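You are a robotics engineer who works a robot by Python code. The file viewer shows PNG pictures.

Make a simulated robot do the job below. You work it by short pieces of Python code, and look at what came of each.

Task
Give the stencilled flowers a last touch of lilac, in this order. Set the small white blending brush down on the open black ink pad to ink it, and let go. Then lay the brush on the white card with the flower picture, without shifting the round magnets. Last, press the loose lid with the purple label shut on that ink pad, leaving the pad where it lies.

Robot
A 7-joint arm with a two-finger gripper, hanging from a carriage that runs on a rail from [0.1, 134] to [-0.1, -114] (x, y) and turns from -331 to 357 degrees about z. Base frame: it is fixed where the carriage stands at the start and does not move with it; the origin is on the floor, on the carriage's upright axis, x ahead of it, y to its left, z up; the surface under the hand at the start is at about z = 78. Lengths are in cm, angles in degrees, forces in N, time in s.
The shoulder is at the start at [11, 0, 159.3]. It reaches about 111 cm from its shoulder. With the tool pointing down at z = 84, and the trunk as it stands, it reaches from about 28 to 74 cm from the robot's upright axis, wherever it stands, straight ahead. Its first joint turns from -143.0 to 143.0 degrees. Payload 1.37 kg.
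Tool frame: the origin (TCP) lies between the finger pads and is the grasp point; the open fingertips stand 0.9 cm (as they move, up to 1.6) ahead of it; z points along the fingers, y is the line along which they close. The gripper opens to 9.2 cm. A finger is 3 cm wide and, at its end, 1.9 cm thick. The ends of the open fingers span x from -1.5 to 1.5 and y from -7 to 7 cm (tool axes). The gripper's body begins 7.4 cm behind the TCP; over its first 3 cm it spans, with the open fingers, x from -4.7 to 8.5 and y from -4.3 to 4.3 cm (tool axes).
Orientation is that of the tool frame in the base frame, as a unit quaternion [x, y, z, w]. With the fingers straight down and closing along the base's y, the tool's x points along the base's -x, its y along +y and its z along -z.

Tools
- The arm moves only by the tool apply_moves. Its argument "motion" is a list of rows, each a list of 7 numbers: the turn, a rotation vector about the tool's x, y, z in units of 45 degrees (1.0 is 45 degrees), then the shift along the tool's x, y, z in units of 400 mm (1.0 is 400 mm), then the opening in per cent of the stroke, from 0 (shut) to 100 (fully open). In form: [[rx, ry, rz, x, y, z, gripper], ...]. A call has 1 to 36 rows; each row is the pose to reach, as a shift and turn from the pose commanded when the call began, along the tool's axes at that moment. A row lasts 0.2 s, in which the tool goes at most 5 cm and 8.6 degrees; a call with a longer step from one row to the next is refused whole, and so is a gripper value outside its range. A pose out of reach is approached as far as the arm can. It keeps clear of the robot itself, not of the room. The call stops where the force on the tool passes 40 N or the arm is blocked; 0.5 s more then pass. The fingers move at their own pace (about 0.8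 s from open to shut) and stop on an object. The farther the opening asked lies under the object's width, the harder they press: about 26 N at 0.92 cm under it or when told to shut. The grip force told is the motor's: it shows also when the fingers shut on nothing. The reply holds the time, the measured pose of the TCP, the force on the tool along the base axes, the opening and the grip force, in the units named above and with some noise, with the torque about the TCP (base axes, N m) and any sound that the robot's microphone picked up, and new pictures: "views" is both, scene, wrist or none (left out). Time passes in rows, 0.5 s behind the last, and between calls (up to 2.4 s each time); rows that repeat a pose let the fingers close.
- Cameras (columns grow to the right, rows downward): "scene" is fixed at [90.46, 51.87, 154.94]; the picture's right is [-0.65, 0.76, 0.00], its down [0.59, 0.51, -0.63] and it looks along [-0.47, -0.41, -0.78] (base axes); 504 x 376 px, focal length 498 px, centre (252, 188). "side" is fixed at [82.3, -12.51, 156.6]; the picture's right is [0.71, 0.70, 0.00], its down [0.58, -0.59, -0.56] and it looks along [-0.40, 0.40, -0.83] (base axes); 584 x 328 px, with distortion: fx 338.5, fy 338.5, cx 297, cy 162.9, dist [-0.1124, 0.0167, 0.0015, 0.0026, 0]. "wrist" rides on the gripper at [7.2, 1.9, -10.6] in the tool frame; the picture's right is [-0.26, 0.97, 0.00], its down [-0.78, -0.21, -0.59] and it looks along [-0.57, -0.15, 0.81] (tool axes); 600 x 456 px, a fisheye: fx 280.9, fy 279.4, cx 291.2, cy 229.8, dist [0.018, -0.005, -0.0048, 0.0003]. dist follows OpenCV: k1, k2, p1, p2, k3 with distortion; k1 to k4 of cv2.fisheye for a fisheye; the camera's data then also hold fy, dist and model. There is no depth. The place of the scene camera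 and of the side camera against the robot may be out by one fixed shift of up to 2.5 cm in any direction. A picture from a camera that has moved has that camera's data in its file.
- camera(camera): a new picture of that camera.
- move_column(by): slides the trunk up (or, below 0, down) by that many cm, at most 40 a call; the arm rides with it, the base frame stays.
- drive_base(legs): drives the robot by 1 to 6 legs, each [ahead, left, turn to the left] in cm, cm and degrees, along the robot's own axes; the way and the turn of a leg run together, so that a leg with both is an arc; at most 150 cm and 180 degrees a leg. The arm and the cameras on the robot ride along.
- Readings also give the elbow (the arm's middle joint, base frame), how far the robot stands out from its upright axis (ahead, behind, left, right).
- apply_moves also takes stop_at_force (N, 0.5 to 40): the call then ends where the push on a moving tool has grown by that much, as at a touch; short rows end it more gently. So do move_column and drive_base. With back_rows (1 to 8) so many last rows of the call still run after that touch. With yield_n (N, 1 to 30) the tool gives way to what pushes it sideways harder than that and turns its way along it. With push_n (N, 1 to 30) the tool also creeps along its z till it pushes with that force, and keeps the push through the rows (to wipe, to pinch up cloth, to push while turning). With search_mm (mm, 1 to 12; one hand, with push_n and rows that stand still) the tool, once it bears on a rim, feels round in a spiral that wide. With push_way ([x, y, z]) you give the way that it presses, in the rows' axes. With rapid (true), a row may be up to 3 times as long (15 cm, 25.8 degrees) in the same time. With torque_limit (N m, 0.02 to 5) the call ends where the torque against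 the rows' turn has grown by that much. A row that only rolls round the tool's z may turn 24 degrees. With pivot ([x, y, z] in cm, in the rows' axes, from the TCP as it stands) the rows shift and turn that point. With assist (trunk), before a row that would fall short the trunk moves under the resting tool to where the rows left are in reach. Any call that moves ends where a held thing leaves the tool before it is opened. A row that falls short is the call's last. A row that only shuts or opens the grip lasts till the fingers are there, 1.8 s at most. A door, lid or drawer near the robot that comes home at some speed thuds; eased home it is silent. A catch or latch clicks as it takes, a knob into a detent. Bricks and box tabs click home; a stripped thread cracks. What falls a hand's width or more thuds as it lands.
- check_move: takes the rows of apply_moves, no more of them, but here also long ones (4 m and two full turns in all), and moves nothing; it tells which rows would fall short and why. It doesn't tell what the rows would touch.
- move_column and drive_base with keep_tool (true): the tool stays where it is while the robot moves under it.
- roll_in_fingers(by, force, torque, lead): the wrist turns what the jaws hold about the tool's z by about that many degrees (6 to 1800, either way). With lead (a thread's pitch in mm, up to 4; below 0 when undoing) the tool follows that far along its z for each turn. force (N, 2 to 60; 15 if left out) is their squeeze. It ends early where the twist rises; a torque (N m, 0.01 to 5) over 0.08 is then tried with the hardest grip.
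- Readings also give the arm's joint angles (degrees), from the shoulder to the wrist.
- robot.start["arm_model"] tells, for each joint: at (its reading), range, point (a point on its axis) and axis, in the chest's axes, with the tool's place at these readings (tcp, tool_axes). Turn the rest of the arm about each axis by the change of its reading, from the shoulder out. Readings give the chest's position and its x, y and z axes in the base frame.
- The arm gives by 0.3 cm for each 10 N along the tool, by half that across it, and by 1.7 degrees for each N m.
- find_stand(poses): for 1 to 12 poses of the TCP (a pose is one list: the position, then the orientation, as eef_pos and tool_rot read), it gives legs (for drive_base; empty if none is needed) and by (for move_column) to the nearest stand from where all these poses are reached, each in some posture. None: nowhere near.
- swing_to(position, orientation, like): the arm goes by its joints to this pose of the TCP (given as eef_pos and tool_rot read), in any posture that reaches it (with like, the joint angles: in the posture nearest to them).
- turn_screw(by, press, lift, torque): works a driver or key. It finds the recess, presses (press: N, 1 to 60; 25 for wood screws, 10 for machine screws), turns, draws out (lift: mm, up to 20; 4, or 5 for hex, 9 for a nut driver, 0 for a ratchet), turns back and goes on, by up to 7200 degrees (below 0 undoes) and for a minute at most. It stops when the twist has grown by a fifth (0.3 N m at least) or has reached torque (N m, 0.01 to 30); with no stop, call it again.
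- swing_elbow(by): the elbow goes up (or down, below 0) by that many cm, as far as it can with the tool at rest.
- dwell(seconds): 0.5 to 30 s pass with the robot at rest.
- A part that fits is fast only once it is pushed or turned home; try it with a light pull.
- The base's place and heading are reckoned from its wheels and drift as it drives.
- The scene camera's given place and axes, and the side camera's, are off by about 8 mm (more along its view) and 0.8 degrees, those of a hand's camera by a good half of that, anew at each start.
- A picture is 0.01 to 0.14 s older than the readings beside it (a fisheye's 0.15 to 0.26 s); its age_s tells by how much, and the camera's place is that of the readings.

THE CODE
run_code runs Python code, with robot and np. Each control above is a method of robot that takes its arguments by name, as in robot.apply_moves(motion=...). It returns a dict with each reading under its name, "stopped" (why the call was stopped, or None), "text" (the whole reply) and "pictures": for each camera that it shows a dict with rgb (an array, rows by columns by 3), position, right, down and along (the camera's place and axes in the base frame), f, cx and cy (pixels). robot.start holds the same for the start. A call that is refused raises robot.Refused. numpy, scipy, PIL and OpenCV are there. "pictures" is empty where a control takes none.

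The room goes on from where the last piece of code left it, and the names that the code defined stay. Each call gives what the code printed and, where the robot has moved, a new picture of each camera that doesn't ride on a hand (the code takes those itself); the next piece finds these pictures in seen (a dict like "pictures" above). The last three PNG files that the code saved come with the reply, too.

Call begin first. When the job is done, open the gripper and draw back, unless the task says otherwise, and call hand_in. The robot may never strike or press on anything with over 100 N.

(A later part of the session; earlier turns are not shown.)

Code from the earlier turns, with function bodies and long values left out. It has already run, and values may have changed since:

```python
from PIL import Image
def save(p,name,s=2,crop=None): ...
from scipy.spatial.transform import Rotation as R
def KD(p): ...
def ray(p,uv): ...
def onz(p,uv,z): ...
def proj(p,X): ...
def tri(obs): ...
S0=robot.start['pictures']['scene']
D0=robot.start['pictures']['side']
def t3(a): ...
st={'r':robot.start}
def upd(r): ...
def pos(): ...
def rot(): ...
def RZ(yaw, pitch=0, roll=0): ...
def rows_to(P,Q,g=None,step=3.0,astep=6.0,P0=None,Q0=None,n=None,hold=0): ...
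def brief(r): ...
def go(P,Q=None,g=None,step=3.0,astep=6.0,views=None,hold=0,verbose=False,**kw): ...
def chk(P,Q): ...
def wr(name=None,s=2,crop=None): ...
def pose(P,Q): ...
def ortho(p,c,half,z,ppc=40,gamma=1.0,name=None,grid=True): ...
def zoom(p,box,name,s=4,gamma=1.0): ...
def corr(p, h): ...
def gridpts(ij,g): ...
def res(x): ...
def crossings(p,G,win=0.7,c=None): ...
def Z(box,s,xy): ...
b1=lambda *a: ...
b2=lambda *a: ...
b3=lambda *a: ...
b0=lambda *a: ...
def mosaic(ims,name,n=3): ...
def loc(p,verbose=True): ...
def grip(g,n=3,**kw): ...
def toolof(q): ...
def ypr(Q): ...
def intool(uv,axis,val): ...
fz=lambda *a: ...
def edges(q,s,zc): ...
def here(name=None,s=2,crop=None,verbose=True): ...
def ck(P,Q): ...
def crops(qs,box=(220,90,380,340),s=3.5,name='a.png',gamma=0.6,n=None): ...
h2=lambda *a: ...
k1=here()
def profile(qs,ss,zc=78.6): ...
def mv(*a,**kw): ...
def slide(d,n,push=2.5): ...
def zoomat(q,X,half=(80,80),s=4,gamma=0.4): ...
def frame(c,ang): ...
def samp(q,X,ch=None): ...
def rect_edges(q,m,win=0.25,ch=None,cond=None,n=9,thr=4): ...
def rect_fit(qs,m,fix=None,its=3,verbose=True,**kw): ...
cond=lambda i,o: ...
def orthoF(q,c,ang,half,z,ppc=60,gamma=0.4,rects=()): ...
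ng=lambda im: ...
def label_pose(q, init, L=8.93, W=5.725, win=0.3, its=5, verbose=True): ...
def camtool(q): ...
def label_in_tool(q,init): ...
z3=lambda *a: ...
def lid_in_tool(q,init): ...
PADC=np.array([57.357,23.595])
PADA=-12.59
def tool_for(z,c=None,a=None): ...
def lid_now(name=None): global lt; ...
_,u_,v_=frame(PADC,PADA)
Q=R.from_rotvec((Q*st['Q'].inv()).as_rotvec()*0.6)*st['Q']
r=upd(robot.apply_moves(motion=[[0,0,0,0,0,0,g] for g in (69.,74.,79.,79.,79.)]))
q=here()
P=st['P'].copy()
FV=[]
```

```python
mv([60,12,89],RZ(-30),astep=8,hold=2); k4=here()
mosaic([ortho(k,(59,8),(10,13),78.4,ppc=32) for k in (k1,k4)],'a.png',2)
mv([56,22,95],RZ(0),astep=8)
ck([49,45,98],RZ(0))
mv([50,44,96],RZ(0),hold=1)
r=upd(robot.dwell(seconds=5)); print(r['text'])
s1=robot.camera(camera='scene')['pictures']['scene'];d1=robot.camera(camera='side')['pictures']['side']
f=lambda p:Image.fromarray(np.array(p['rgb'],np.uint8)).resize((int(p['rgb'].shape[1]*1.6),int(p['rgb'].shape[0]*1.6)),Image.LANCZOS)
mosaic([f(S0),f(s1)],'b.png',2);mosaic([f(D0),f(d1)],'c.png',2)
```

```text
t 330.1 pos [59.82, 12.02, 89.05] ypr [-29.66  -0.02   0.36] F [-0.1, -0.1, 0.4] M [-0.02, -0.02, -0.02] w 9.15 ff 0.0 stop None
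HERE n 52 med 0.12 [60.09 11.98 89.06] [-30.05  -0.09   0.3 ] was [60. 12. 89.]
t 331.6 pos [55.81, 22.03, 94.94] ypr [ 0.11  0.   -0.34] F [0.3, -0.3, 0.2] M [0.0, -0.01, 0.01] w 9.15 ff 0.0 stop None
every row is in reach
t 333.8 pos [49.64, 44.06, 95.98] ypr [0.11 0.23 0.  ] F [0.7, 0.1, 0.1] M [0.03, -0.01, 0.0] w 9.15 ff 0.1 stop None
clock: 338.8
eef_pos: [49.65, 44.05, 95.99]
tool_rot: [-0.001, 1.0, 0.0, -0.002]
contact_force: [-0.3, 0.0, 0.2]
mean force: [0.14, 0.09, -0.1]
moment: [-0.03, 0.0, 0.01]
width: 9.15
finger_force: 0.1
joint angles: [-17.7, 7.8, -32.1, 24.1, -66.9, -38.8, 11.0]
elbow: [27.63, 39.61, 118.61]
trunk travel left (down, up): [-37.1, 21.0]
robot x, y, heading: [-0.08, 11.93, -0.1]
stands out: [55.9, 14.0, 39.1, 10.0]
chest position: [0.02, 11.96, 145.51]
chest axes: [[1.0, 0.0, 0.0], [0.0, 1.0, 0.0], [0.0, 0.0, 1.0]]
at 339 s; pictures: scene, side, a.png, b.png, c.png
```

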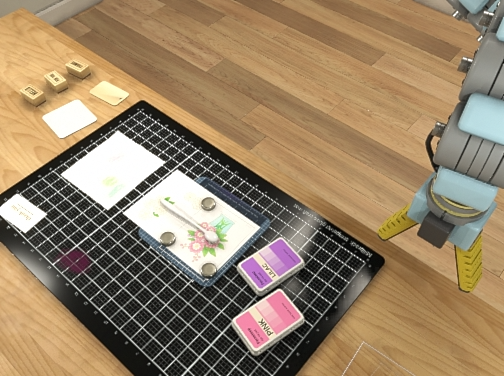

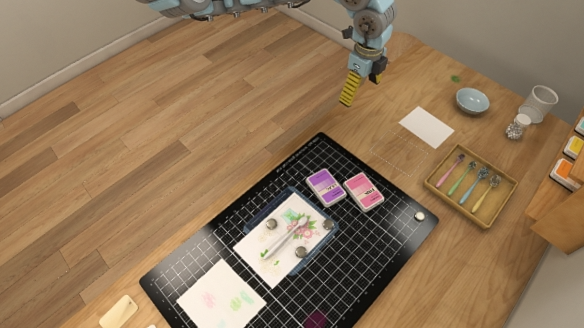

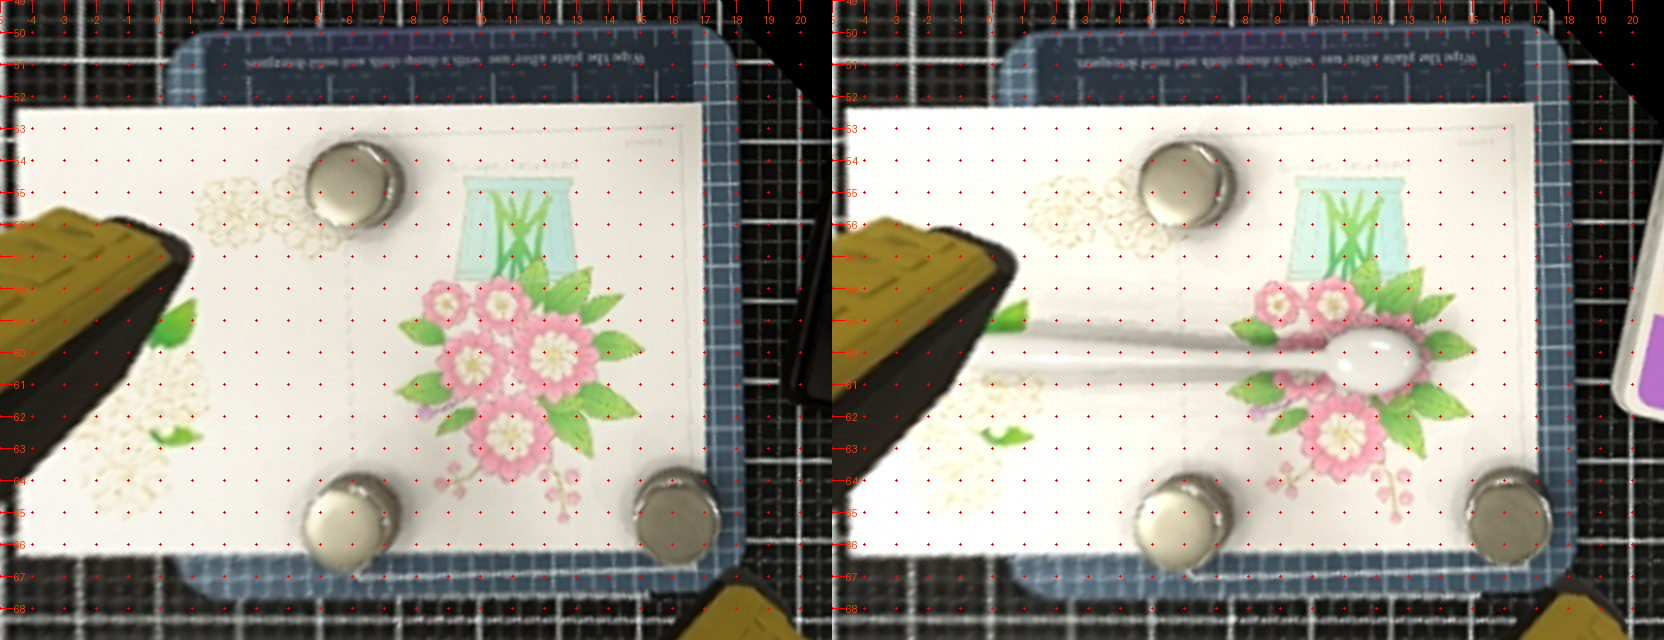

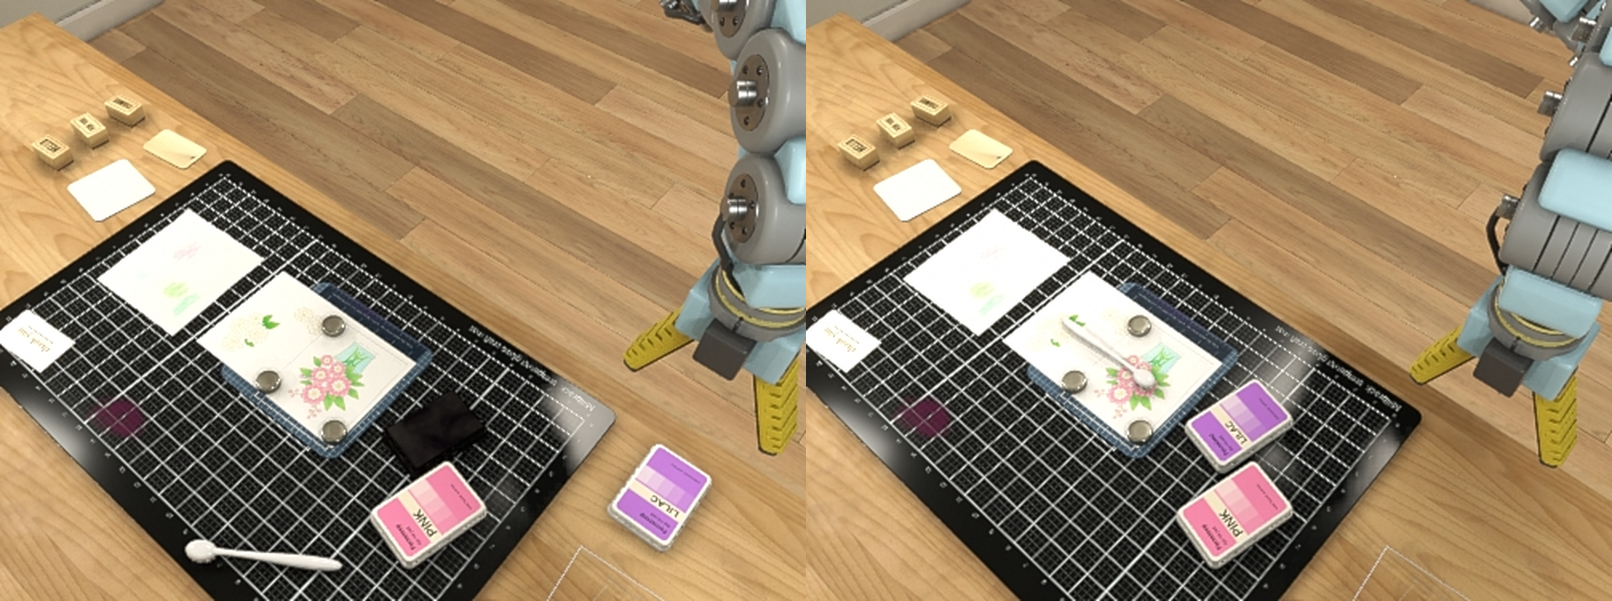

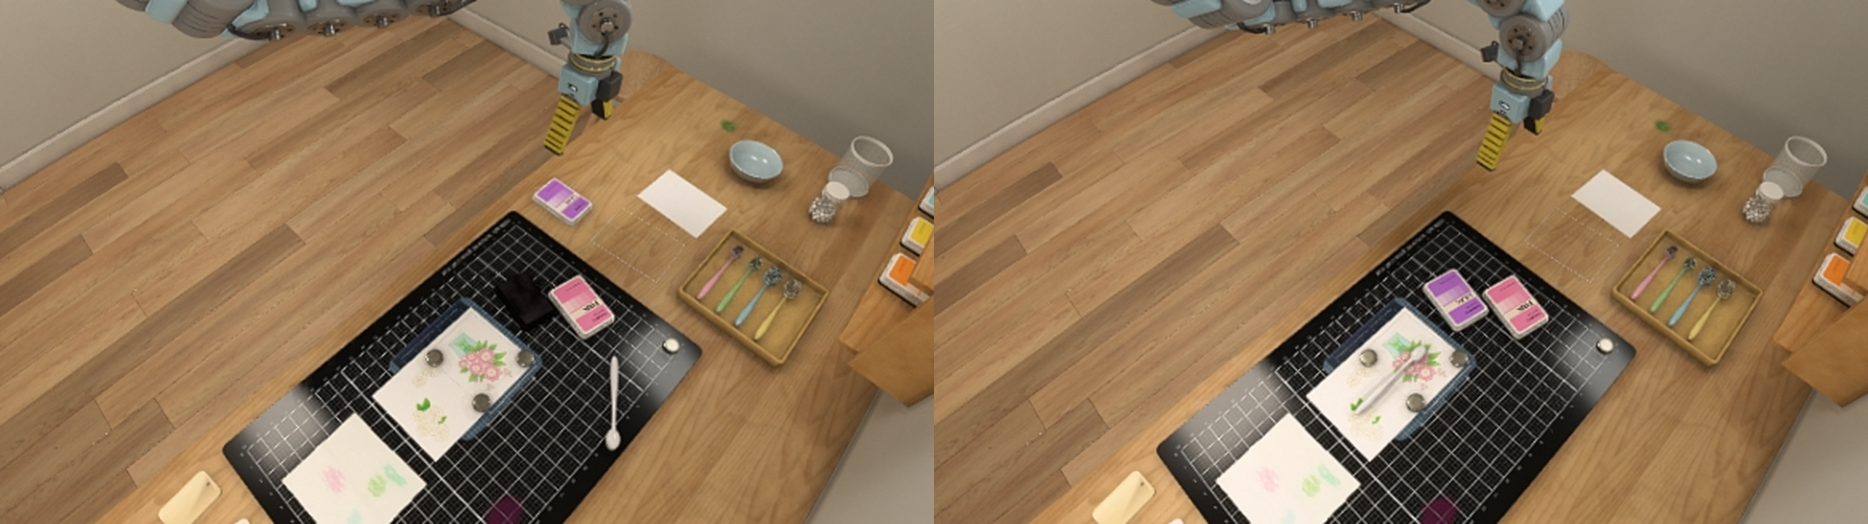

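Request:
hand_in()

```text
Handed in.
```

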